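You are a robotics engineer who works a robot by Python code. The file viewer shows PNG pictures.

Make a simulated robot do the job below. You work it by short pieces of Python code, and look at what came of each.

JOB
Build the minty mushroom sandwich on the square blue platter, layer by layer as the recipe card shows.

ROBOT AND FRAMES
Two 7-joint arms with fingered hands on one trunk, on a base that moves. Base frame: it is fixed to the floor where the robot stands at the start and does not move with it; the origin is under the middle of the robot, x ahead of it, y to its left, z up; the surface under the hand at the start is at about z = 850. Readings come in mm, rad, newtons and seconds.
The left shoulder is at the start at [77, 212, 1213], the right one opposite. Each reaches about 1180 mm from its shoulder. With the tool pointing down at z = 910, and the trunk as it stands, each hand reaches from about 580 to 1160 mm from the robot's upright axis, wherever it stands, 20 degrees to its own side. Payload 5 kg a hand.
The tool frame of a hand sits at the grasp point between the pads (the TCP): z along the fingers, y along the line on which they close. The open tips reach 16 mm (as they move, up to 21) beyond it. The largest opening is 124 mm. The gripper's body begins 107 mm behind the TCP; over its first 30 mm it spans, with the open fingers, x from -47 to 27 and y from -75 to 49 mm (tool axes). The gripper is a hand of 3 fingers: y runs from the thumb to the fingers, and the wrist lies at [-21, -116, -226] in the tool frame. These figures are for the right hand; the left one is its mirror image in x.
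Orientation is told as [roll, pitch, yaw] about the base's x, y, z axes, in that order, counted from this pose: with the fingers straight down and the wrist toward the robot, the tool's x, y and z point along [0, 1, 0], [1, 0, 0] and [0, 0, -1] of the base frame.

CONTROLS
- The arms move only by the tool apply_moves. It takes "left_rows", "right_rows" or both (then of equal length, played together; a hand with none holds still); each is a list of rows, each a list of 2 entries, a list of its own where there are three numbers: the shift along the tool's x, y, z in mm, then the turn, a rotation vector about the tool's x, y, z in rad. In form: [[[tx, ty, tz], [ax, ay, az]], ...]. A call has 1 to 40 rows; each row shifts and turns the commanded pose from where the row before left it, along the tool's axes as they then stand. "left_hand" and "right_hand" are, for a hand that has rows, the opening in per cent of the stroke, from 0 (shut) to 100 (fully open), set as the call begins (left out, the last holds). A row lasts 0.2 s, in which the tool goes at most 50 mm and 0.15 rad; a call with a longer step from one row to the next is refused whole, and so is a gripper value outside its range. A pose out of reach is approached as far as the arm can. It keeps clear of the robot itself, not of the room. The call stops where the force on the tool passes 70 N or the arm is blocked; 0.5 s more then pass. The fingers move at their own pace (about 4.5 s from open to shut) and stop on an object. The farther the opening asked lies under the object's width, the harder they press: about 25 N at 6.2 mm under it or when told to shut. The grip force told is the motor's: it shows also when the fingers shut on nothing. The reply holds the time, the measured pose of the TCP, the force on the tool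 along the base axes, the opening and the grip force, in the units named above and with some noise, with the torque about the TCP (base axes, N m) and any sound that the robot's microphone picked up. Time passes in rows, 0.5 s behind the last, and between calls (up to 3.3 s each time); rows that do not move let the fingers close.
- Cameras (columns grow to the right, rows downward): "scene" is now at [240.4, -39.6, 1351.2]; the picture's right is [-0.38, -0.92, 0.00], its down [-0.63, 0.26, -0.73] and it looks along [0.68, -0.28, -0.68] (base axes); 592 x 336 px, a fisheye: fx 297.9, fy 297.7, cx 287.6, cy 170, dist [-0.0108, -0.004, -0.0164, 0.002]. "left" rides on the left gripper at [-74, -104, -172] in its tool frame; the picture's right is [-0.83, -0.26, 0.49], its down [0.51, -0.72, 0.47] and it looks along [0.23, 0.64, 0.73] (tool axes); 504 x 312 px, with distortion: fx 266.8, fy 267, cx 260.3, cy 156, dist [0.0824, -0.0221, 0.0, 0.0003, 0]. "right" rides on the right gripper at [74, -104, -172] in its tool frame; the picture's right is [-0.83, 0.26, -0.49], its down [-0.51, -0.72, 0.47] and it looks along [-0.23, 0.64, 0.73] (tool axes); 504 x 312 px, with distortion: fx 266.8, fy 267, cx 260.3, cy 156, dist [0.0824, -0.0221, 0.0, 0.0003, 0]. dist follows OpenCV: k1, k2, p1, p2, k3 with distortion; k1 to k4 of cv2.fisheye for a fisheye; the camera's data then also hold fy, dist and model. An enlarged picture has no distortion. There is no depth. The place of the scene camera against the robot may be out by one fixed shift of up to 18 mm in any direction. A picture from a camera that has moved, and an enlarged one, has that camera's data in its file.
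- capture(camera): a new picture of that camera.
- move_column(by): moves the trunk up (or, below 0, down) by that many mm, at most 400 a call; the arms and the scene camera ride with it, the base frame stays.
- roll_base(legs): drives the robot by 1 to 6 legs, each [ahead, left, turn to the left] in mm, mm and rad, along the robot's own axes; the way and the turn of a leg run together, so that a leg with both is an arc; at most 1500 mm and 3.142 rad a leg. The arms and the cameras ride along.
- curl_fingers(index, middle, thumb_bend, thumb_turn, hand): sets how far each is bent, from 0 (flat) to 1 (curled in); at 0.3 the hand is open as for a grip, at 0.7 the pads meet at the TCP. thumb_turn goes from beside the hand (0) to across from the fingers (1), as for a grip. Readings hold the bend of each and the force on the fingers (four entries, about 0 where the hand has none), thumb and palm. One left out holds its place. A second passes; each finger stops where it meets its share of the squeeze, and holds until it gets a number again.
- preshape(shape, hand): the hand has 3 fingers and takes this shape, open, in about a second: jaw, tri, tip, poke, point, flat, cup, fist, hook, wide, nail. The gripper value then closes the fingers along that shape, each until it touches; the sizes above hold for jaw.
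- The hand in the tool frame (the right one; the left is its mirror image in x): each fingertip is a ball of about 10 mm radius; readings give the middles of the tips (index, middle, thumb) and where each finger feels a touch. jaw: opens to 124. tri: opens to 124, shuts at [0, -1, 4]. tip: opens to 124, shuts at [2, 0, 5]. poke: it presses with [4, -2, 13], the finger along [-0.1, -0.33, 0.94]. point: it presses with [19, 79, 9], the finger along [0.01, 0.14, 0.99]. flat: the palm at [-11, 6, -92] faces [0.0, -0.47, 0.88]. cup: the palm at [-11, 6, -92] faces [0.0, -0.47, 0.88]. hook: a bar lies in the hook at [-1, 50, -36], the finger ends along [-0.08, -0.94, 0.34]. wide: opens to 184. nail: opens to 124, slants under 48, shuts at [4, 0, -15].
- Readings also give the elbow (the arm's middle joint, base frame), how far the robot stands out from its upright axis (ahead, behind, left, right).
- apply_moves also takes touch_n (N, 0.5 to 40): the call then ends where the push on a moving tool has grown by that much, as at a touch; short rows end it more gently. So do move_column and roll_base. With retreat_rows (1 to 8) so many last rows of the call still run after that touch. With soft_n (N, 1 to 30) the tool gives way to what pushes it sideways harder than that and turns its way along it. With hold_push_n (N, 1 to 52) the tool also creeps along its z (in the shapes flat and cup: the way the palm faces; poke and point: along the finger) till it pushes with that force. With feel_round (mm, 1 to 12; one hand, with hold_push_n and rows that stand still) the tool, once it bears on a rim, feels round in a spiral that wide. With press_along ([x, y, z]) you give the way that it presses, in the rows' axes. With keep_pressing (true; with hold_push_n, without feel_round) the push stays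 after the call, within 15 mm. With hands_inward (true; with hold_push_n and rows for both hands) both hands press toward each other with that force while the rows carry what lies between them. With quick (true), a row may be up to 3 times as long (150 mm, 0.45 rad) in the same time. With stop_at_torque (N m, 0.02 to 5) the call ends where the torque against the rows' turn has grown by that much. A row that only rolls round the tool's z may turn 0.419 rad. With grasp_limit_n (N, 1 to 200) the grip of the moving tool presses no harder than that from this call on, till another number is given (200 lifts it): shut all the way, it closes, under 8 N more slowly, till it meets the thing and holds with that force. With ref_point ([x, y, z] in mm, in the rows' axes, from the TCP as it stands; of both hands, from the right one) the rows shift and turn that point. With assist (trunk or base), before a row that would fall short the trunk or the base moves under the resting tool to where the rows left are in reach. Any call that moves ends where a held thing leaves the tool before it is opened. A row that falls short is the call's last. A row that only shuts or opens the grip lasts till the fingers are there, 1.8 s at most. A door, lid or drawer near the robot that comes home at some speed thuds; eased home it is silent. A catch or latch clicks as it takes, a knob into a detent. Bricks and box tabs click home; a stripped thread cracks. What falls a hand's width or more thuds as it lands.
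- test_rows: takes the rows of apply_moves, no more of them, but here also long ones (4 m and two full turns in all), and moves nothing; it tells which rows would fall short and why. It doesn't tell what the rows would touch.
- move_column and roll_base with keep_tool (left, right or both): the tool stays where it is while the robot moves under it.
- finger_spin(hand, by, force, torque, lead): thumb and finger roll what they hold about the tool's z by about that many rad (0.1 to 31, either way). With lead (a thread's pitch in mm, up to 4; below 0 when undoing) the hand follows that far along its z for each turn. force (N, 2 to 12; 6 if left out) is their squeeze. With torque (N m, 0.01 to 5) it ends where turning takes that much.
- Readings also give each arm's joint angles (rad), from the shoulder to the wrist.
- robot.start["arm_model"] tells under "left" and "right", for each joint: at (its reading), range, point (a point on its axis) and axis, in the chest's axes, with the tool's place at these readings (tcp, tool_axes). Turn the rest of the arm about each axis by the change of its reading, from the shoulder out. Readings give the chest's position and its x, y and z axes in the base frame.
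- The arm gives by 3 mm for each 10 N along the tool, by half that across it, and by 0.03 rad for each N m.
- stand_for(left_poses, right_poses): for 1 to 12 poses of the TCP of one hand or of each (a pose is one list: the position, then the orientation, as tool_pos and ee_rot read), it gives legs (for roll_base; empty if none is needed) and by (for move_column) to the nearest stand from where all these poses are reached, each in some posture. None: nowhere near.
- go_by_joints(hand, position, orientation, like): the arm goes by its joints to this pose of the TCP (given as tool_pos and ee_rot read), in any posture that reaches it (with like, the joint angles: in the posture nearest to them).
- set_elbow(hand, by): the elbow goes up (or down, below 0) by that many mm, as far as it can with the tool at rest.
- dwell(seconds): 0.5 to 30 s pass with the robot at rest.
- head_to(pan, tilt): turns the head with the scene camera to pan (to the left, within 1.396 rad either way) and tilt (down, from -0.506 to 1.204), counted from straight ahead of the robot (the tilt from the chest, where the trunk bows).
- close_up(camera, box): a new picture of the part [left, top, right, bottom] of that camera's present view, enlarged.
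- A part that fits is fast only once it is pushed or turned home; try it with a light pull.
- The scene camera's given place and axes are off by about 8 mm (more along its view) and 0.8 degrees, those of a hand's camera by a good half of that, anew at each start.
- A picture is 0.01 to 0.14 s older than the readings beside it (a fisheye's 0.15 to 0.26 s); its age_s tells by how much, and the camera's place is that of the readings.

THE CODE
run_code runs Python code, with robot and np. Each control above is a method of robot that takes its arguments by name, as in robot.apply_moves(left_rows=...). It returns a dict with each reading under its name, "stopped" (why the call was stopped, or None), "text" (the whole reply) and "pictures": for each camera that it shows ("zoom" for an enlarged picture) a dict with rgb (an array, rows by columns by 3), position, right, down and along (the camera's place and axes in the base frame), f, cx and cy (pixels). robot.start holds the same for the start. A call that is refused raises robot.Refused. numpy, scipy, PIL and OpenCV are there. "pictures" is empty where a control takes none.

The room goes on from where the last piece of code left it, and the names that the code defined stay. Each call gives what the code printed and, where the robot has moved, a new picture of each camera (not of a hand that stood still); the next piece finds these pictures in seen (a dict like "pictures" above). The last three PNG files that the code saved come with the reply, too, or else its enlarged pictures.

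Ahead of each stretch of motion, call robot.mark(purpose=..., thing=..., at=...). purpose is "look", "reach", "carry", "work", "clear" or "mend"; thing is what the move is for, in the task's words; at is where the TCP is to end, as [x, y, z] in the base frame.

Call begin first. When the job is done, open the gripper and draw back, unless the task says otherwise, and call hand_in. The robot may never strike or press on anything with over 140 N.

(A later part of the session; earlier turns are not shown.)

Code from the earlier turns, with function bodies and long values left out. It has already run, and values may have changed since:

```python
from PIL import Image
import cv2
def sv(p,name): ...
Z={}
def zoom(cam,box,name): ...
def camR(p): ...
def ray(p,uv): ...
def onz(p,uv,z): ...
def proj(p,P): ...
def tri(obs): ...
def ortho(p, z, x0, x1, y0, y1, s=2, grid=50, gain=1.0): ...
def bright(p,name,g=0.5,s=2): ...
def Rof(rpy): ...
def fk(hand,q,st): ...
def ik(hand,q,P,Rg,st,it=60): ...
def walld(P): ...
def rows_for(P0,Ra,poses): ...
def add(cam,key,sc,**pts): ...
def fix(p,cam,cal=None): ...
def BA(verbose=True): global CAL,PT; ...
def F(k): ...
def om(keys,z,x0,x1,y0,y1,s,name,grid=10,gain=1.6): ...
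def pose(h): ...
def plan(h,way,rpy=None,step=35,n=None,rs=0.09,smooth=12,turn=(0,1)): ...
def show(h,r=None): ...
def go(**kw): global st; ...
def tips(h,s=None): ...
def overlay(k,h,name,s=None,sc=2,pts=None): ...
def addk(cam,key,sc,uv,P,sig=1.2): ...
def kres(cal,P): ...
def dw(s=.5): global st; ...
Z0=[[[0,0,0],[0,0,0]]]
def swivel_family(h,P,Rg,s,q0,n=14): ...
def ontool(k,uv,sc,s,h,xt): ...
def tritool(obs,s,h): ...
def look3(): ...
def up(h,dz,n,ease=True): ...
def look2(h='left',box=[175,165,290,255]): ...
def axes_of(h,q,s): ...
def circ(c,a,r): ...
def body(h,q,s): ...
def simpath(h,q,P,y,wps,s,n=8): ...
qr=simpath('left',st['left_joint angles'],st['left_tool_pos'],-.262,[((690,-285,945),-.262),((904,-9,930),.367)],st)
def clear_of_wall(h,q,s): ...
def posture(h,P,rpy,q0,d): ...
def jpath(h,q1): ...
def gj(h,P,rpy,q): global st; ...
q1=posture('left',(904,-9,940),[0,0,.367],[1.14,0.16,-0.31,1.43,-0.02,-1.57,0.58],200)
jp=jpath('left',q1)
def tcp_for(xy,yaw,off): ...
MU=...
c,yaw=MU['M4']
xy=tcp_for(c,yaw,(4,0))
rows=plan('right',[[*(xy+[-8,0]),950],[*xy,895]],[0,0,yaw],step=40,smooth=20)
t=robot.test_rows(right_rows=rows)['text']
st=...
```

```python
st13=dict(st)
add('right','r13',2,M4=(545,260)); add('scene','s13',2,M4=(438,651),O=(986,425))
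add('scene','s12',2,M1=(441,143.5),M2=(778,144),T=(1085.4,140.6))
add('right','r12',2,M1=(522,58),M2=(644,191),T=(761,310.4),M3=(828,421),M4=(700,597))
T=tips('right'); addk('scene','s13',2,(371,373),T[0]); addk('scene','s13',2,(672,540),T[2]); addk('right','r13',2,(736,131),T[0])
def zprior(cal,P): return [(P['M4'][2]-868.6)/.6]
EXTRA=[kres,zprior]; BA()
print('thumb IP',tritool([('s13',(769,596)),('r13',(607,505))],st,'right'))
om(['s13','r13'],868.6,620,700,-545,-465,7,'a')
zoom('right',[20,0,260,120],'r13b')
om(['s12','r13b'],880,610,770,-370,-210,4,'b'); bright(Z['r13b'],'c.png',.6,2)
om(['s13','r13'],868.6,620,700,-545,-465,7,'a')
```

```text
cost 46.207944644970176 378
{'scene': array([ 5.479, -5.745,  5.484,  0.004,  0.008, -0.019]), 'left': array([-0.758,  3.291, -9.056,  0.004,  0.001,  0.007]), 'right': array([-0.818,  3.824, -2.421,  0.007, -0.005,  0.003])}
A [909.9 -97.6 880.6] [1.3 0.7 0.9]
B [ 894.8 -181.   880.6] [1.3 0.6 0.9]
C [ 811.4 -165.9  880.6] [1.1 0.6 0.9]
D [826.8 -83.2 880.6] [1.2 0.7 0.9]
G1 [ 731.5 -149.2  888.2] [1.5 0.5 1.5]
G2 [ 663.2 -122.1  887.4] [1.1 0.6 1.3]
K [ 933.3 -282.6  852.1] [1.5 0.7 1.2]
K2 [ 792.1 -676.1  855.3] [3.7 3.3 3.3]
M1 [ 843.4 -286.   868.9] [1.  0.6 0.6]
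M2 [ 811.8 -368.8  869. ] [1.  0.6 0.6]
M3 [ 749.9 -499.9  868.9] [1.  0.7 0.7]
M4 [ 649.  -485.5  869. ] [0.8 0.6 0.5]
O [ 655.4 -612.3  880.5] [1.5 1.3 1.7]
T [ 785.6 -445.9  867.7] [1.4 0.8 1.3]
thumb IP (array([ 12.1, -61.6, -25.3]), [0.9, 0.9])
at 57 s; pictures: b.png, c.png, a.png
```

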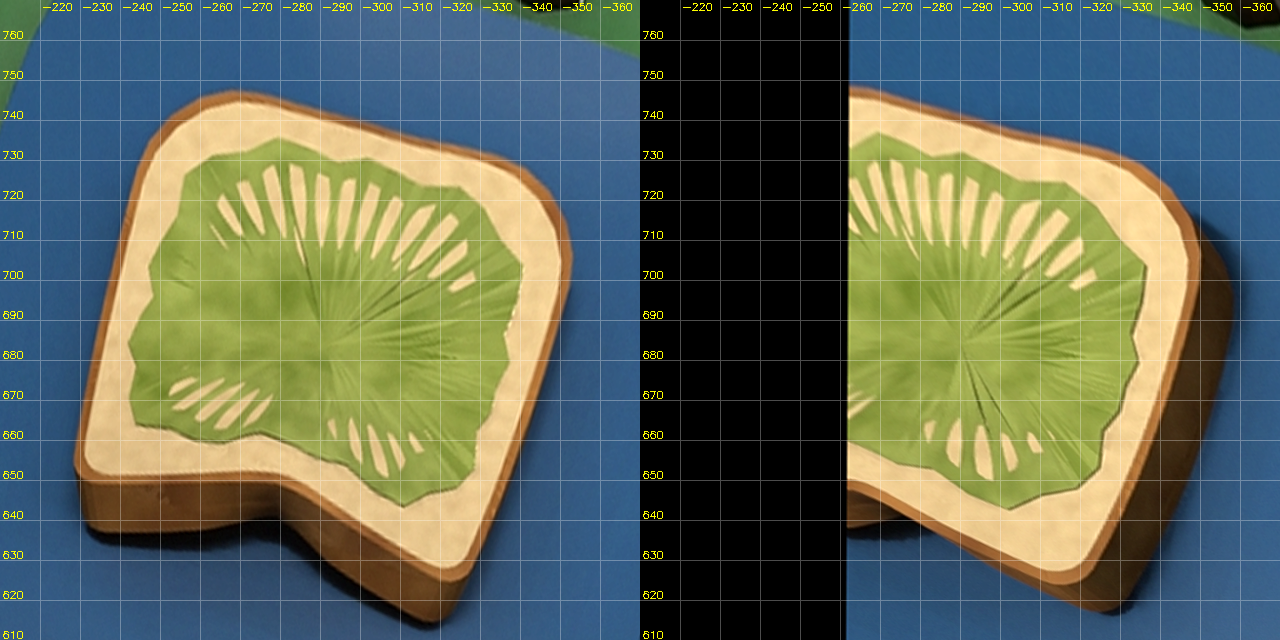

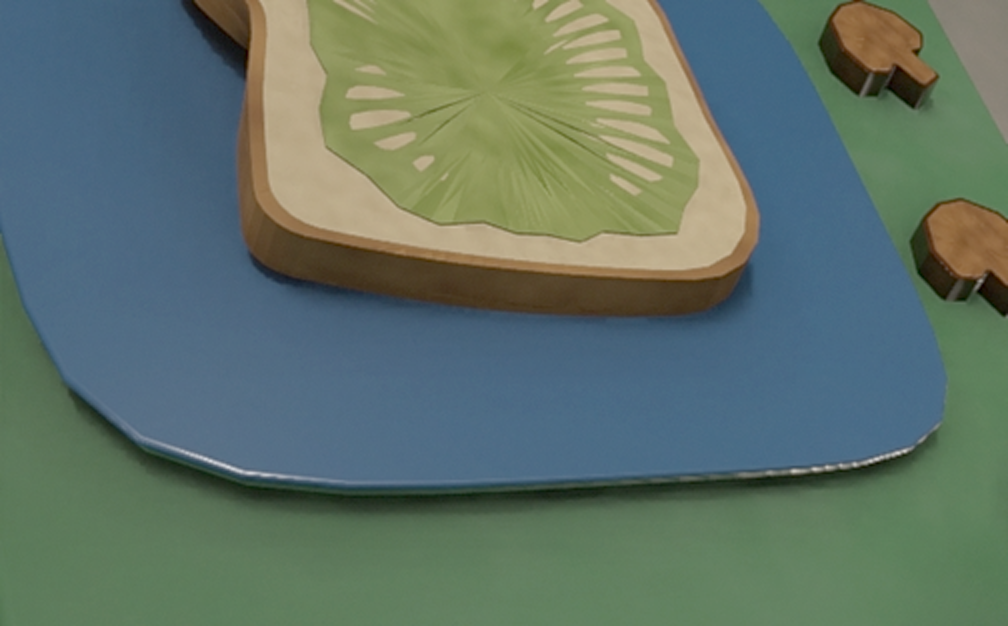

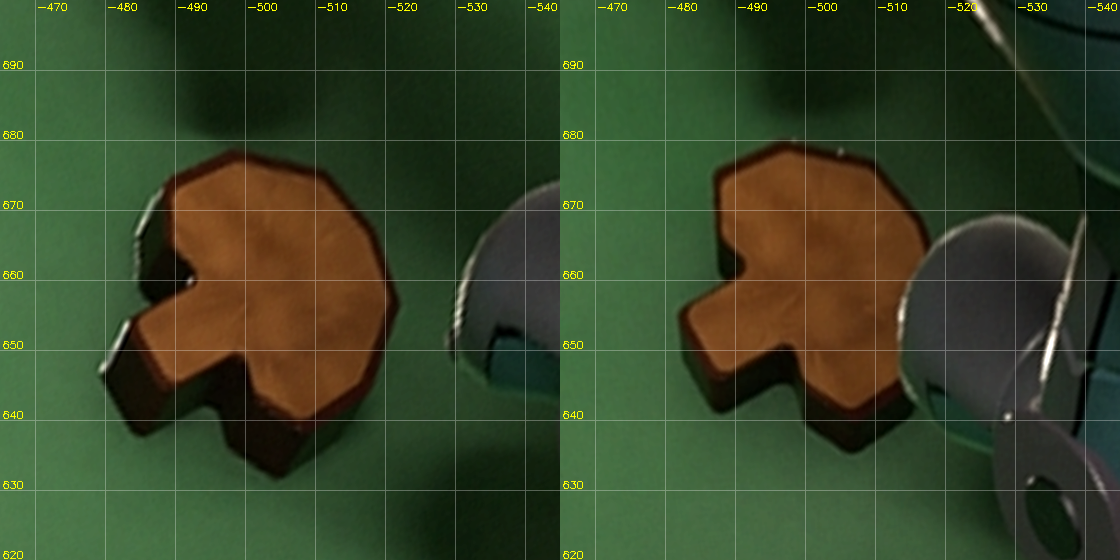

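```python
yaw=np.radians(27.5); xy=tcp_for((659.8,-502.7),yaw,(2.75,-1.25))
go(right_rows=plan('right',[[*xy,880],[*xy,861]],[0,0,yaw],n=5,smooth=4)); show('right')
if max(st['right_finger forces'])<.5:
    go(right_rows=Z0*3,hold_push_n=2); show('right')
zoom('right',[150,130,350,300],'r14'); zoom('scene',[275,160,365,235],'s14'); overlay('r14','right','a'); overlay('s14','right','b')
```

```text
t 58.8 stopped None
  tool_pos [662.0, -505.7, 859.7]
  ee_rot [-0.002, 0.0, 0.481]
  force [0.4, -0.5, 0.0]
  gripper_width 49.5
  grasp_force 0.1
  finger forces [0.0, 0.1, 0.0, 0.1, 0.0, 0.0]
  fingertips [[3.2, 34.1, -13.3], [-11.6, -4.4, -56.5], [2.3, -36.6, -14.7]]
  joint angles [0.942, 1.119, -0.77, 1.958, -2.135, 0.932, -2.902]
  elbow [204.1, -824.2, 1103.9]
  >> right joints allow a turn about the tool's z of: [1.571, 0.0]
t 59.9 stopped None
  tool_pos [662.6, -504.9, 859.6]
  ee_rot [-0.002, -0.002, 0.481]
  force [-0.1, 0.0, 3.2]
  gripper_width 49.5
  grasp_force 0.0
  finger forces [3.1, 0.0, 0.0, 0.1, 0.0, 0.1]
  fingertips [[2.2, 33.1, -13.8], [-11.6, -4.4, -56.5], [2.3, -36.6, -14.7]]
  joint angles [0.941, 1.119, -0.77, 1.957, -2.136, 0.927, -2.902]
  elbow [202.8, -824.9, 1103.4]
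  >> left_mean force: [0.0, -0.1, 0.0]
  >> right_mean force: [0.3, -0.42, 0.97]
  >> right_touch: [[8.3, 29.9, -2.8], -, -]
  >> right joints allow a turn about the tool's z of: [5.934, 0.0]
at 60 s; pictures: scene, right, s14.png, a.png, b.png
```

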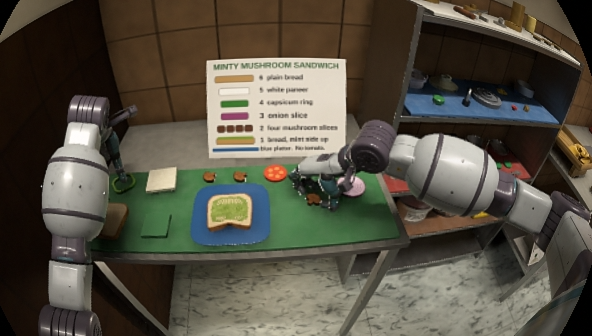

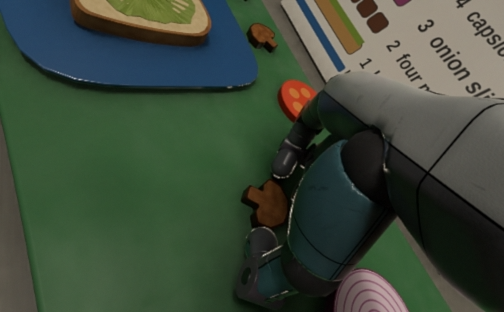

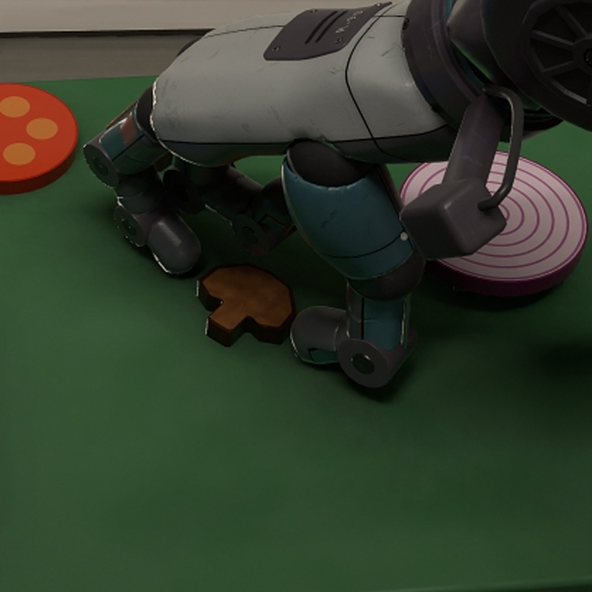

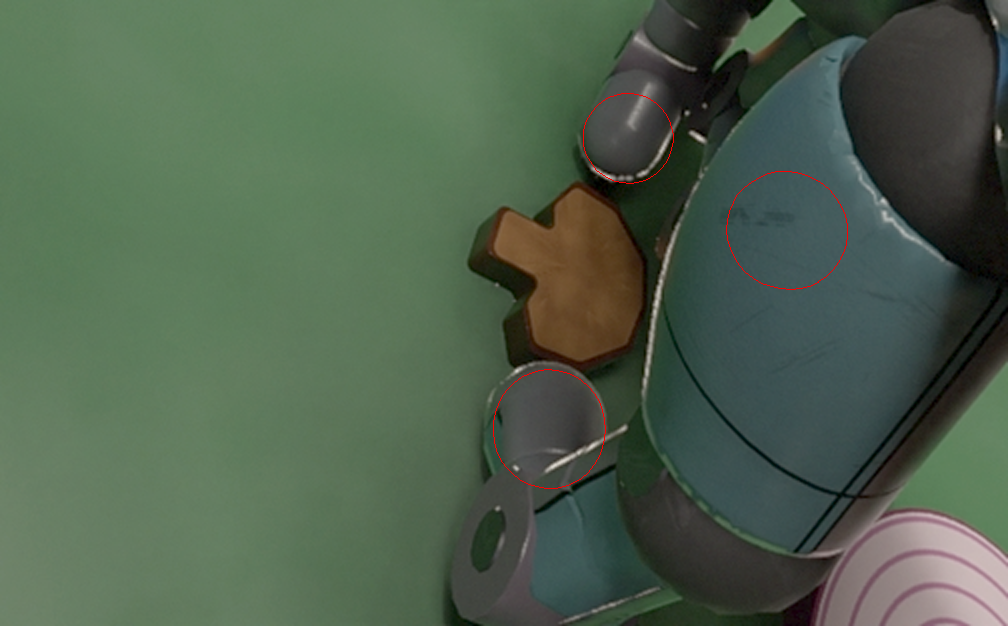

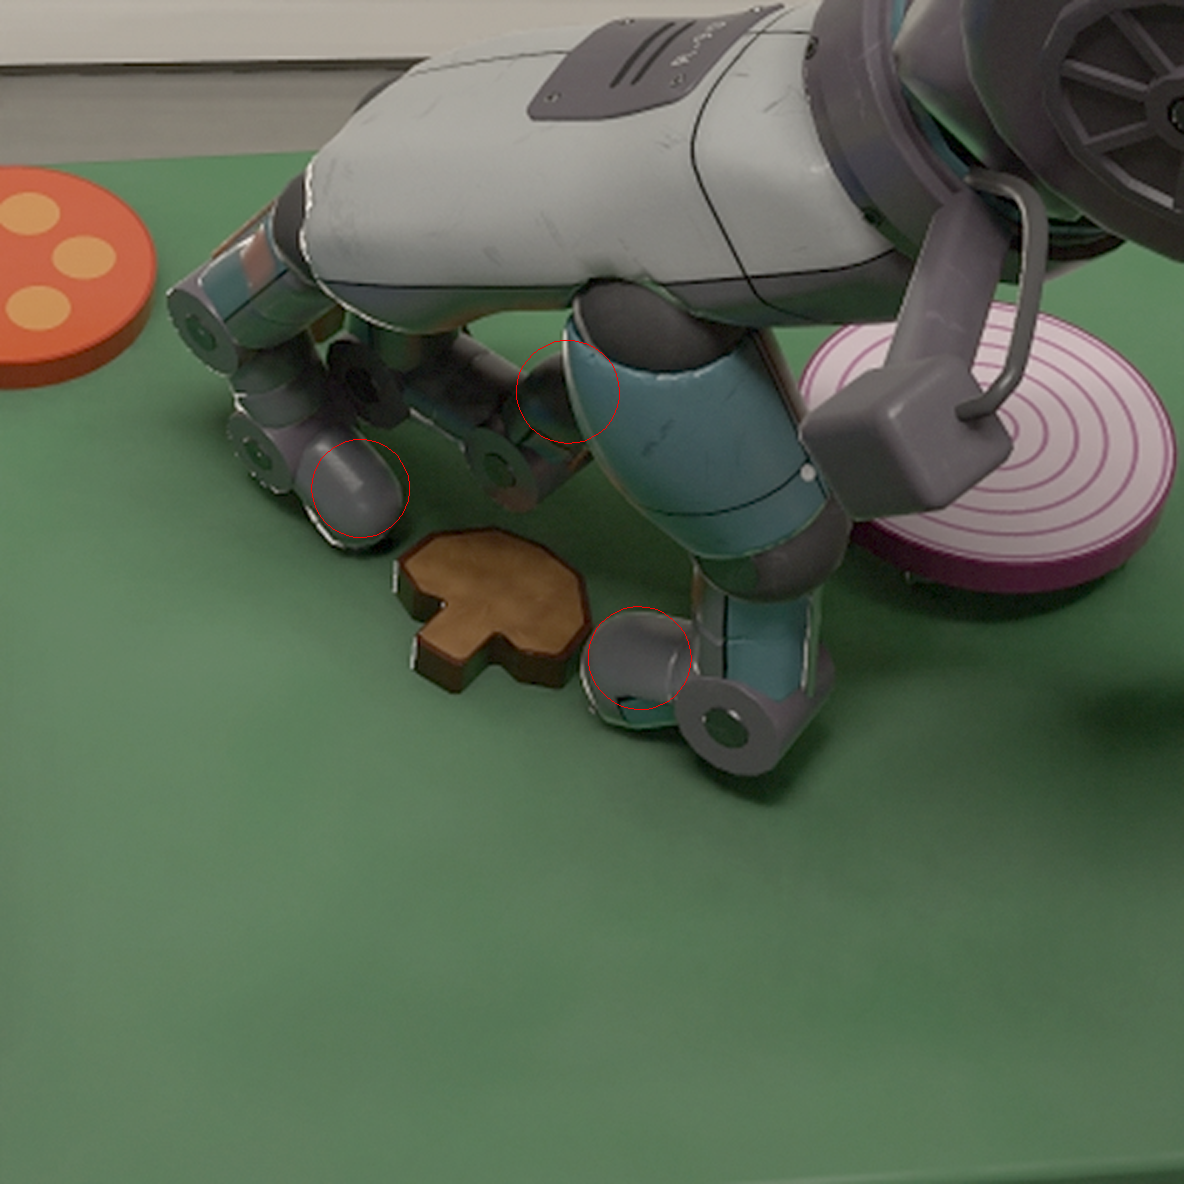

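```python
go(right_rows=Z0*3,right_hand=20,grasp_limit_n=4,hold_push_n=2.5); show('right')
def lookm(box=[275,160,365,235]):
    zoom('right',[150,130,350,300],'r14'); zoom('scene',box,'s14'); overlay('r14','right','a'); overlay('s14','right','b',sc=1.5)
lookm()
```

```text
t 61.9 stopped None
  tool_pos [662.4, -503.9, 858.9]
  ee_rot [-0.002, -0.002, 0.481]
  force [0.4, 0.1, 2.7]
  gripper_width 30.3
  grasp_force 3.9
  finger forces [0.1, 0.0, 0.0, 0.1, 0.0, 0.1]
  fingertips [[3.7, 23.6, -15.5], [-11.5, -4.2, -66.1], [3.4, -27.0, -16.7]]
  joint angles [0.939, 1.119, -0.77, 1.957, -2.138, 0.925, -2.901]
  elbow [202.8, -824.9, 1103.4]
  >> left_mean force: [0.08, 0.01, 0.0]
  >> right_mean force: [0.13, 0.14, 2.7]
  >> right joints allow a turn about the tool's z of: [5.934, 0.0]
at 62 s; pictures: scene, right, s14.png, a.png, b.png
```

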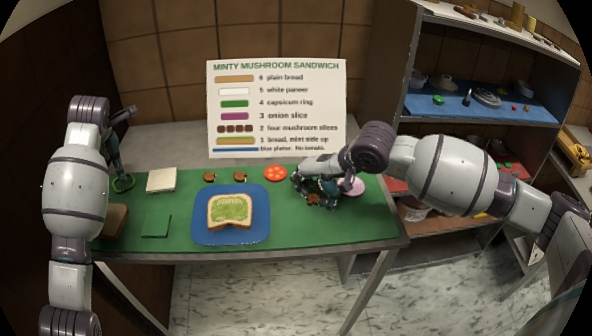

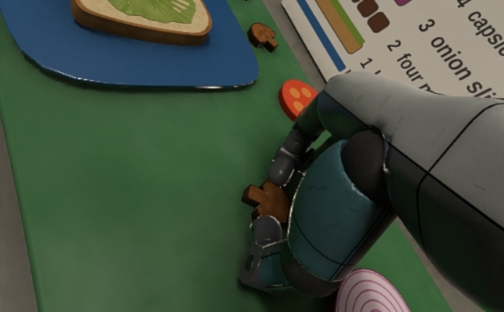

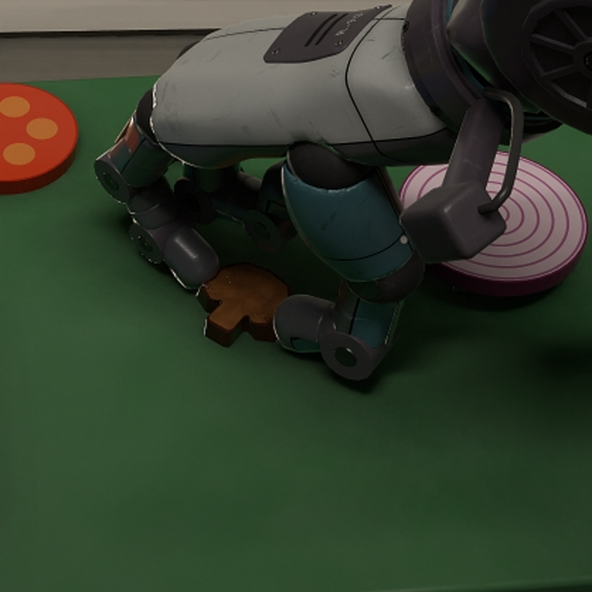

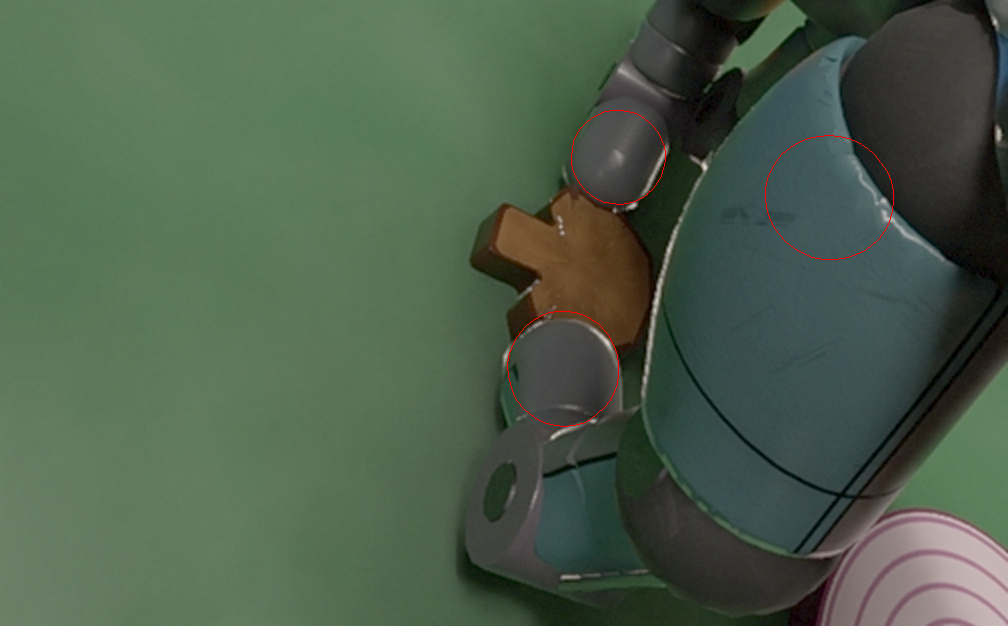

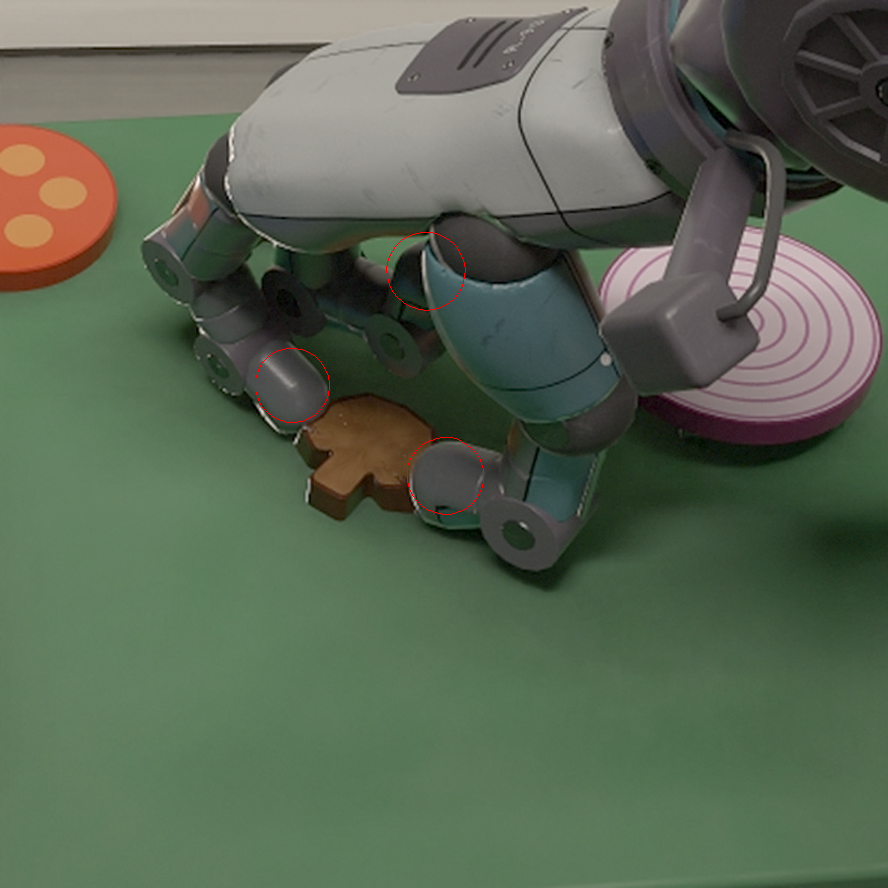

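```python
BC=np.array([685.5,-292.]); ua=np.radians(30); U=np.array([np.cos(ua),np.sin(ua)]); V=np.array([-U[1],U[0]])
robot.mark(purpose='carry',thing='mushroom slice 1 of 4',at=[*map(float,BC-31*U),880])
go(right_rows=up('right',20,4)); show('right'); lookm()
```

```text
t 63.2 stopped None
  tool_pos [662.3, -505.5, 877.2]
  ee_rot [-0.002, -0.002, 0.481]
  force [0.5, -0.4, 0.1]
  gripper_width 25.3
  grasp_force 3.5
  finger forces [0.0, 0.0, 0.1, 0.1, 0.0, 0.0]
  fingertips [[4.7, 21.2, -16.1], [-11.5, -4.2, -66.1], [3.3, -25.2, -17.5]]
  joint angles [0.96, 1.129, -0.759, 1.974, -2.117, 0.953, -2.897]
  elbow [203.2, -827.7, 1110.4]
  >> right joints allow a turn about the tool's z of: [1.571, 0.0]
at 65 s; pictures: scene, right, s14.png, a.png, b.png
```

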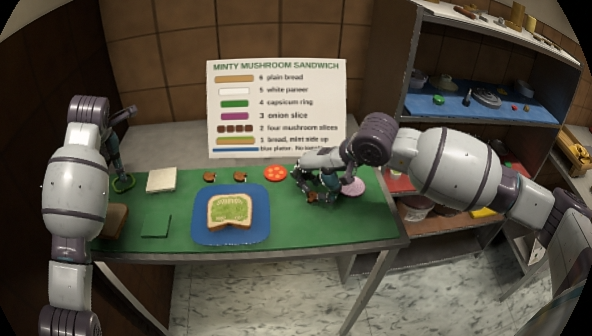

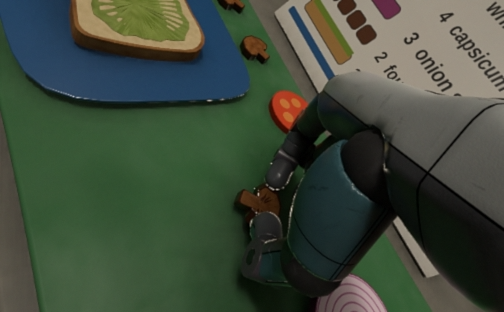

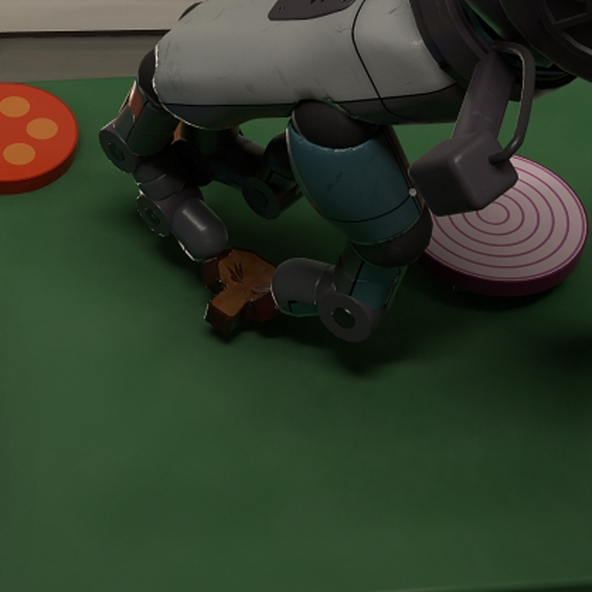

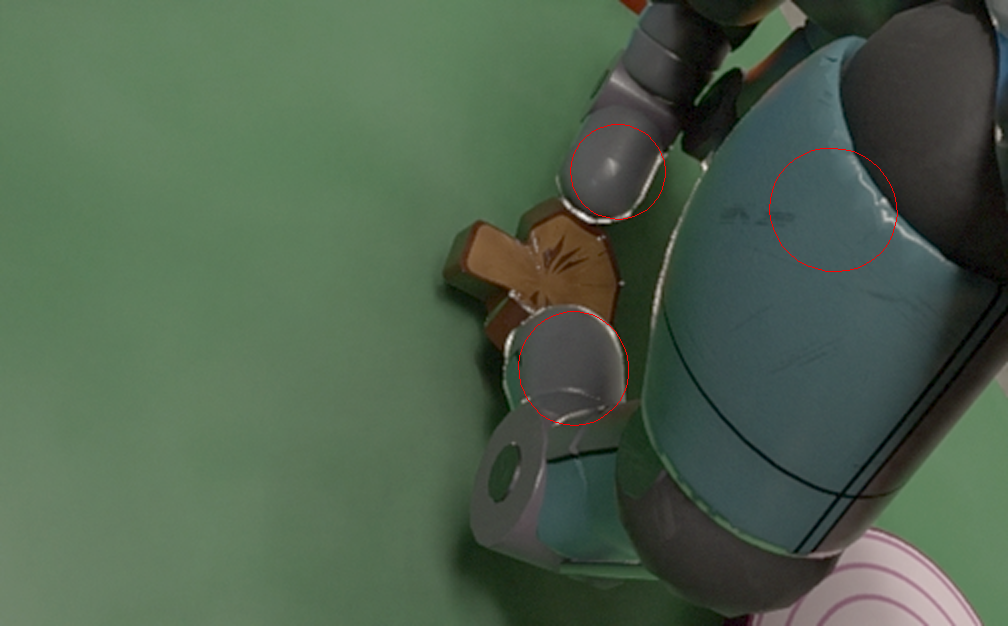

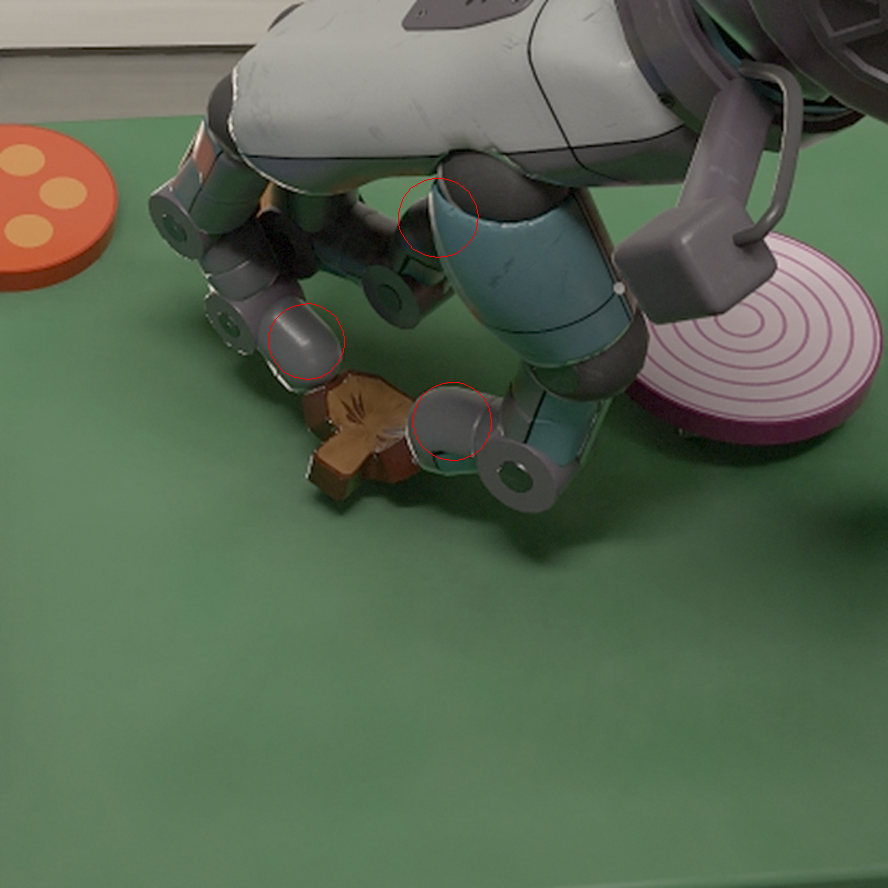

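```python
zoom('scene',[190,180,270,245],'s15'); zoom('right',[40,0,230,80],'r15')
def height_map(keys,x0,x1,y0,y1,zs,s=2,win=9):
    sc=[]
    for z in zs:
        a,b=[ortho(F(k),z,x0,x1,y0,y1,s,0).astype(np.float32) for k in keys]
        f=lambda im:(im[...,0]-im[...,1])/(im.sum(2)+30)+.5*(im[...,2])/(im.sum(2)+30)
        a,b=f(a),f(b); G=lambda m:cv2.GaussianBlur(m,(0,0),win)
        ma,mb=G(a),G(b); sc.append((G(a*b)-ma*mb)/np.sqrt((G(a*a)-ma**2+1e-5)*(G(b*b)-mb**2+1e-5)))
    sc=np.array(sc); return np.array(zs)[sc.argmax(0)],sc.max(0)
H,Q=height_map(['s15','r15'],620,750,-350,-250,np.arange(872,898,.5))
print('     ',*[f'{-250-c/2:6.0f}' for c in range(10,200,20)])
for r_ in range(10,260,20): print(750-r_/2,*[f'{H[r_,c]:6.1f}' if Q[r_,c]>.8 else '     .' for c in range(10,200,20)])
om(['s15','r15'],881,610,770,-370,-210,4,'b'); bright(Z['s15'],'a.png',.6,1.5)
```

```text
-255   -265   -275   -285   -295   -305   -315   -325   -335   -345
745.0      .      .      .      .      .      .  874.0      .      .      .
735.0      .      .      .      .      .      .      .  883.0      .      .
725.0      .      .      .      .      .      .  895.5      .  889.0  885.0
715.0      .      .      .      .      .      .  891.5  886.0  885.5  884.0
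705.0      .      .      .      .      .      .      .      .  884.5  883.0
695.0      .      .      .      .      .      .      .      .  881.5  881.5
685.0      .      .      .      .      .      .      .      .  881.0      .
675.0      .      .      .      .      .      .      .  880.5  880.5      .
665.0      .      .      .      .      .      .      .  881.0  880.5      .
655.0      .      .      .      .      .      .      .  881.5      .      .
645.0      .      .      .      .      .      .  881.5  881.5      .      .
635.0      .      .      .      .      .      .  886.0      .      .      .
625.0      .      .      .      .  877.0  875.5      .      .      .      .
at 67 s; pictures: r15.png, b.png, a.png
```

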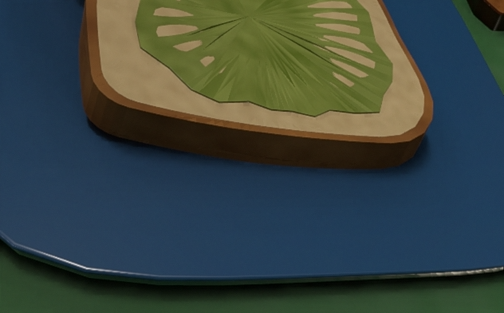

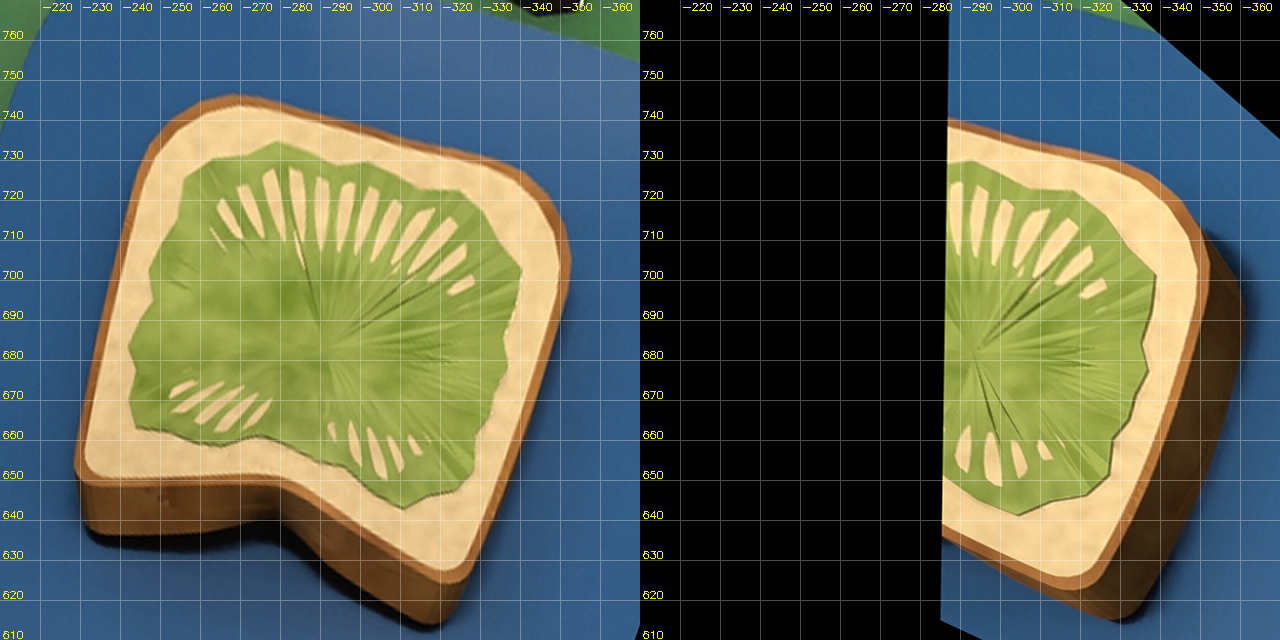

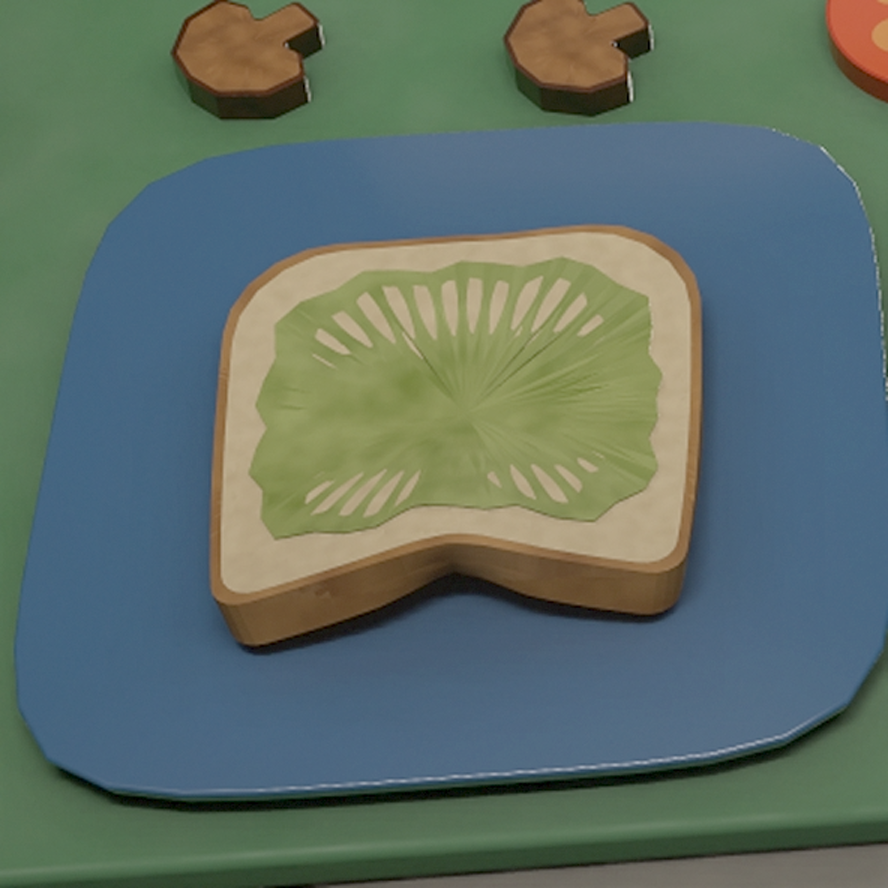

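```python
BC=np.array([684.,-291.5]); EX=np.array([.966,-.259]); EY=np.array([.259,.966])
def onb(a,b): return BC+a*EX+b*EY
yaw=np.radians(29); xy=tcp_for(onb(-21,-25),yaw,(4,-2))
P=pose('right')[0]
rows=plan('right',[[P[0],P[1]+5,915],[*xy,918],[*xy,897]],[0,0,yaw],n=15,smooth=12)
go(right_rows=rows); show('right'); lookm([190,165,290,250])
```

```text
t 70.1 stopped None
  tool_pos [659.6, -312.1, 897.4]
  ee_rot [-0.003, -0.001, 0.505]
  force [0.8, 0.3, -0.4]
  gripper_width 23.1
  grasp_force 0.1
  finger forces [0.0, 0.1, 0.0, 0.1, 0.1, 0.0]
  fingertips [[4.9, 20.2, -14.2], [-12.8, -4.1, -56.8], [3.3, -24.1, -15.9]]
  joint angles [1.101, 0.806, -0.883, 2.063, -2.382, 1.239, -2.639]
  elbow [305.1, -734.0, 1035.8]
  >> right joints allow a turn about the tool's z of: [1.222, -0.349]
at 72 s; pictures: scene, right, s14.png, a.png, b.png
```

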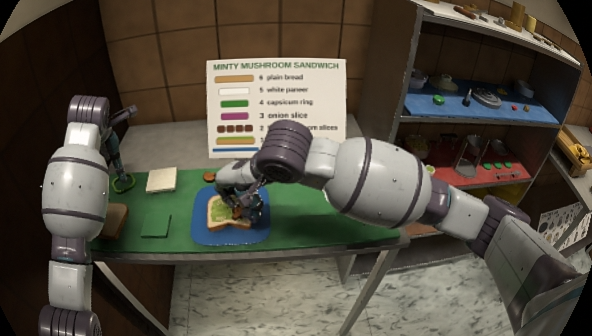

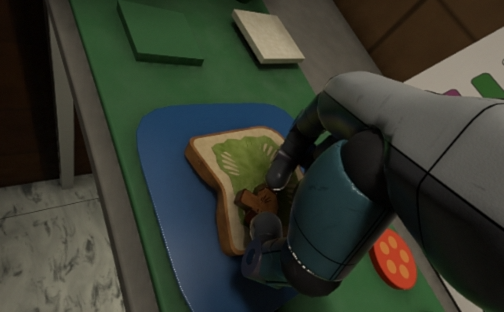

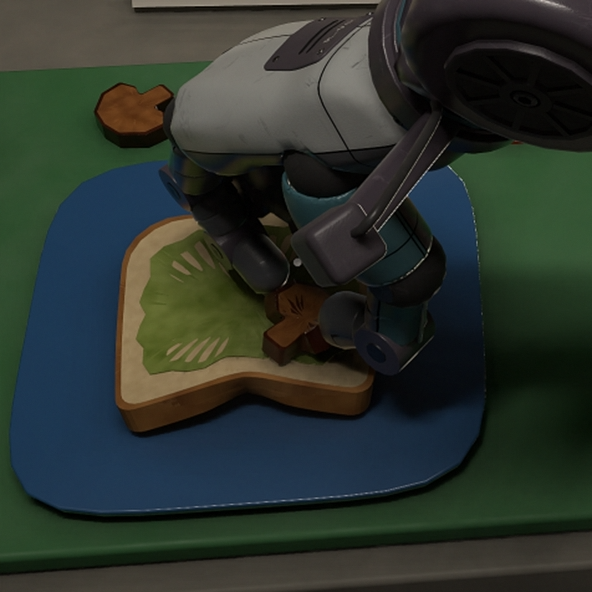

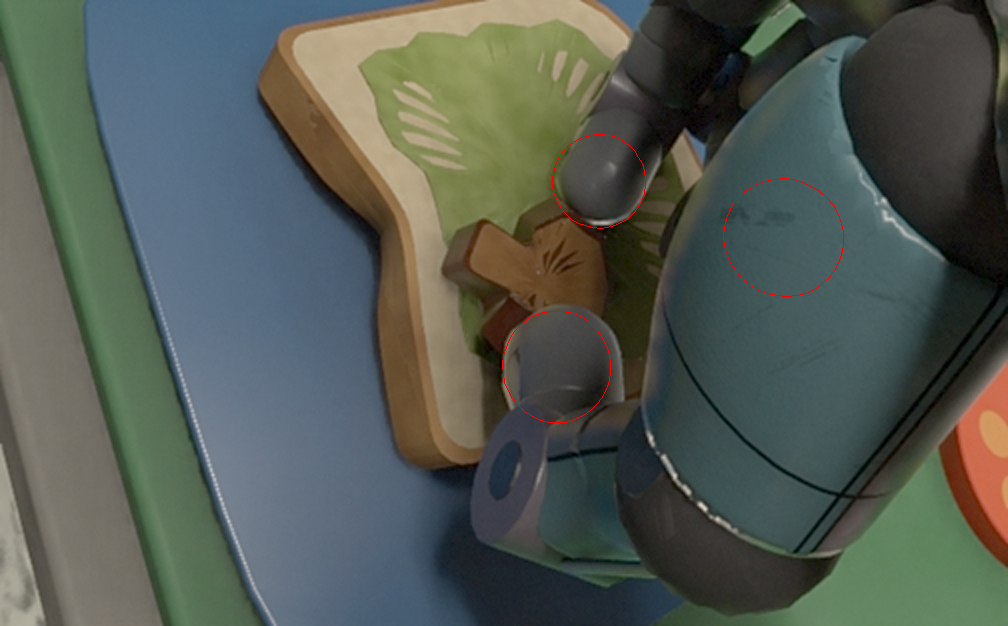

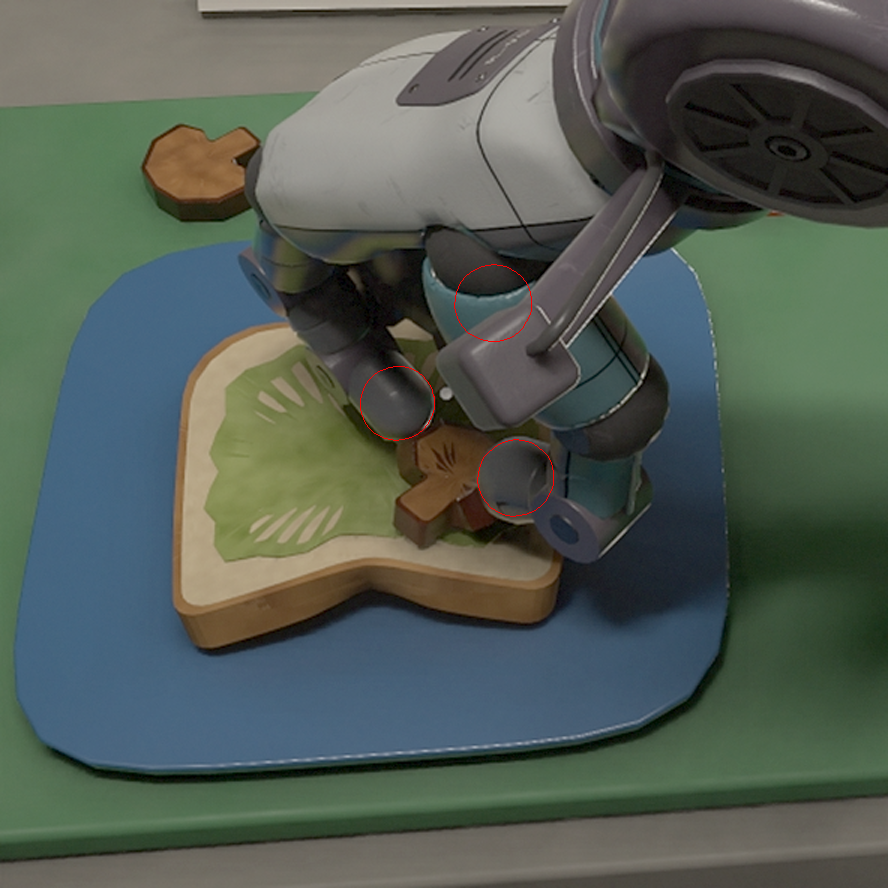

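```python
go(right_rows=plan('right',[[659.6,-313.5,892]],None,n=2))
robot.mark(purpose='clear',thing='mushroom slice 1 of 4',at=[660,-313,915])
go(right_rows=Z0,right_hand=41); show('right'); lookm([190,165,290,250])
```

```text
t 75.2 stopped None
  tool_pos [660.5, -312.6, 893.6]
  ee_rot [-0.003, -0.001, 0.505]
  force [-0.3, 0.6, 0.6]
  gripper_width 50.1
  grasp_force 0.2
  finger forces [0.1, 0.0, 0.0, 0.1, 0.0, 0.0]
  fingertips [[2.7, 35.5, -13.0], [-13.6, -3.9, -55.5], [3.4, -35.8, -14.1]]
  joint angles [1.098, 0.806, -0.885, 2.058, -2.386, 1.234, -2.641]
  elbow [304.0, -732.6, 1033.1]
  >> left_mean force: [0.2, -0.09, 0.03]
  >> right_mean force: [0.15, 0.1, 0.08]
  >> right joints allow a turn about the tool's z of: [1.222, -0.349]
at 75 s; pictures: scene, right, s14.png, a.png, b.png
```

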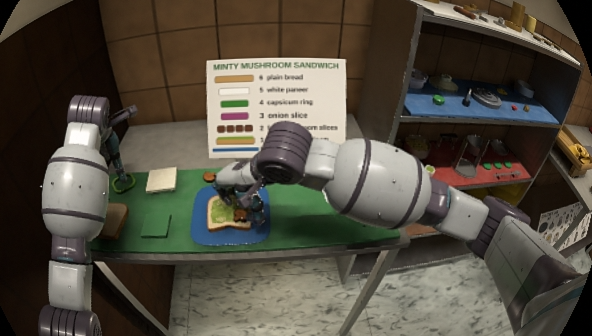

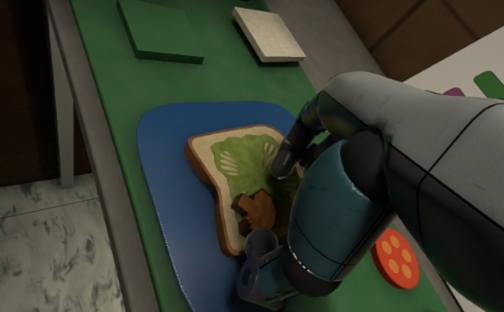

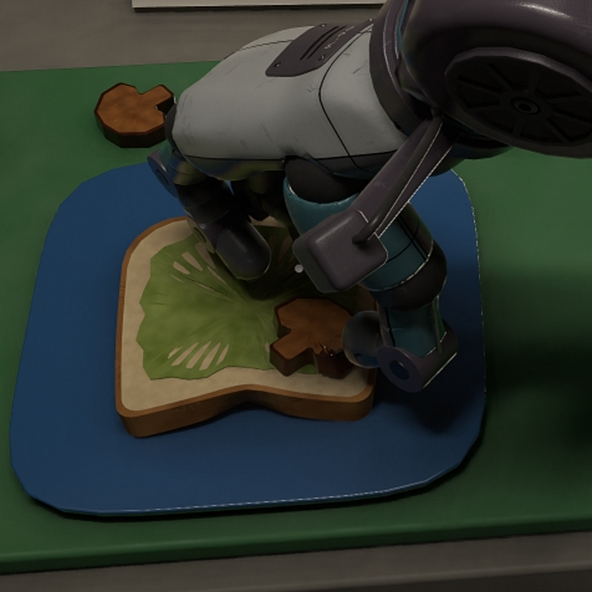

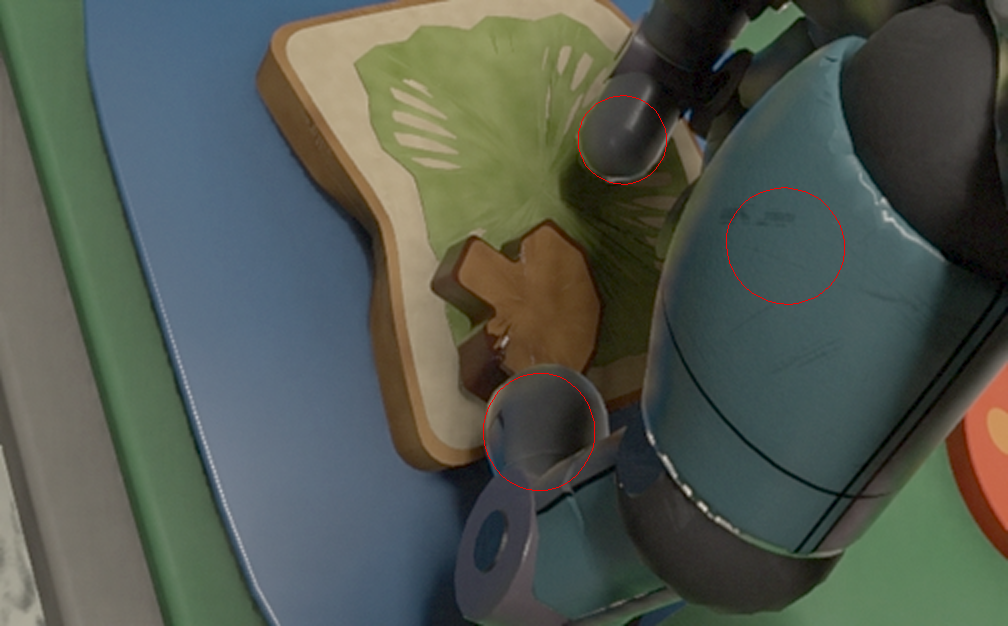

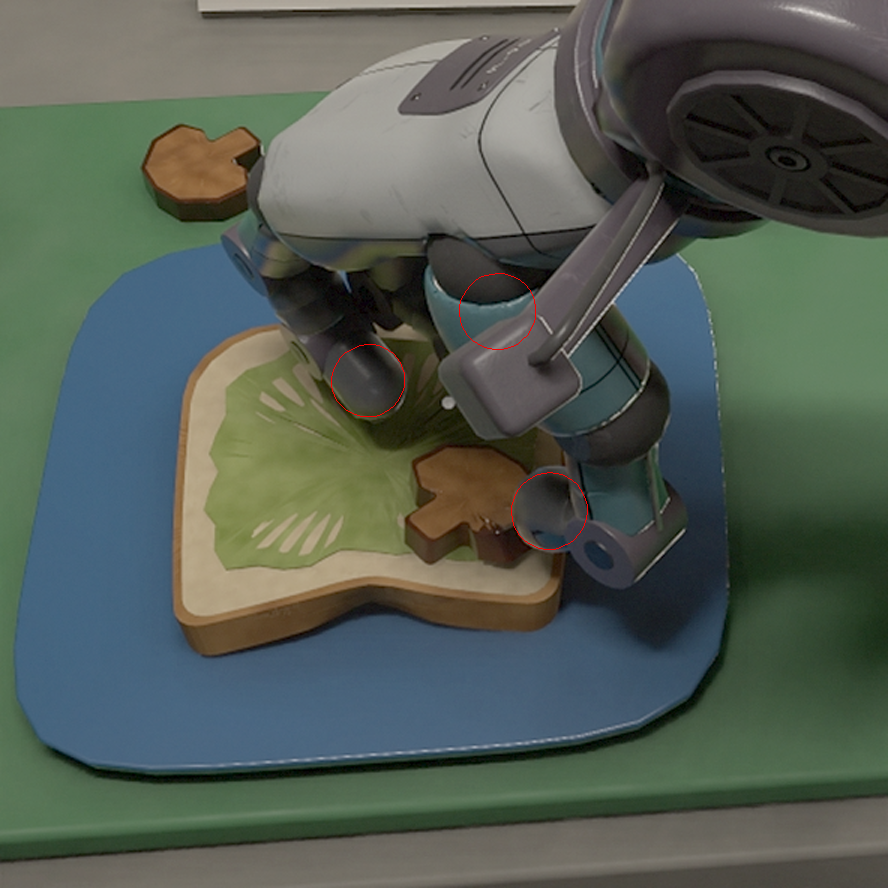

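```python
def reach_m(c,yaw,name,n=16):
    xy=tcp_for(c,yaw,(3,-.8)); P=pose('right')[0]
    rows=plan('right',[[P[0],P[1],917],[*xy,905],[*xy,861]],[0,-.015,yaw],n=n,smooth=10,turn=(.1,.8))
    t=robot.test_rows(right_rows=rows)['text']; print(t)
    assert t.startswith('every row')
    robot.mark(purpose='reach',thing=name,at=[*map(float,xy),860])
    go(right_rows=rows); print('aim',xy); show('right'); return xy
def tipmap(keys,z,name,h='right',R=45,s=6):
    T=tips(h); c=(T[0]+T[2])/2; x1=round(c[0])+R; y1=round(c[1])+R; ims=[]
    for k in keys:
        im=ortho(F(k),z,x1-2*R,x1,y1-2*R,y1,s,10,1.8); px=lambda P:(int((y1-P[1])*s),int((x1-P[0])*s))
        for t in (T[0],T[2]): cv2.circle(im,px(t),10*s,(255,0,0),1)
        cv2.line(im,px(T[0]),px(T[2]),(255,0,0),1); cv2.circle(im,px(c),3,(255,0,0),-1); ims.append(im)
    Image.fromarray(np.hstack(ims)).save(name+'.png')
reach_m((758.8,-517.7),np.radians(23.8),'mushroom slice 2 of 4')
lookm([265,135,355,210]); tipmap(['s14','r14'],869.5,'c')
```

```text
every row is in reach
right fingertips at the last pose, as now bent (base frame): [[792.0, -504.0, 875.0], [762.0, -534.0, 918.0], [727.0, -533.0, 875.0]]
aim [ 760.743 -520.122]
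t 78.8 stopped None
  tool_pos [762.0, -520.5, 862.1]
  ee_rot [0.0, -0.015, 0.417]
  force [1.3, 0.2, -0.3]
  gripper_width 50.4
  grasp_force 0.2
  finger forces [0.0, 0.0, 0.1, 0.0, 0.0, 0.0]
  fingertips [[2.7, 35.5, -13.0], [-13.6, -3.9, -55.5], [3.4, -35.8, -14.1]]
  joint angles [1.084, 0.972, -0.794, 1.707, -2.112, 0.967, -2.995]
  elbow [264.3, -786.6, 1080.2]
  >> right joints allow a turn about the tool's z of: [1.745, 0.0]
at 79 s; pictures: scene, right, a.png, b.png, c.png
```

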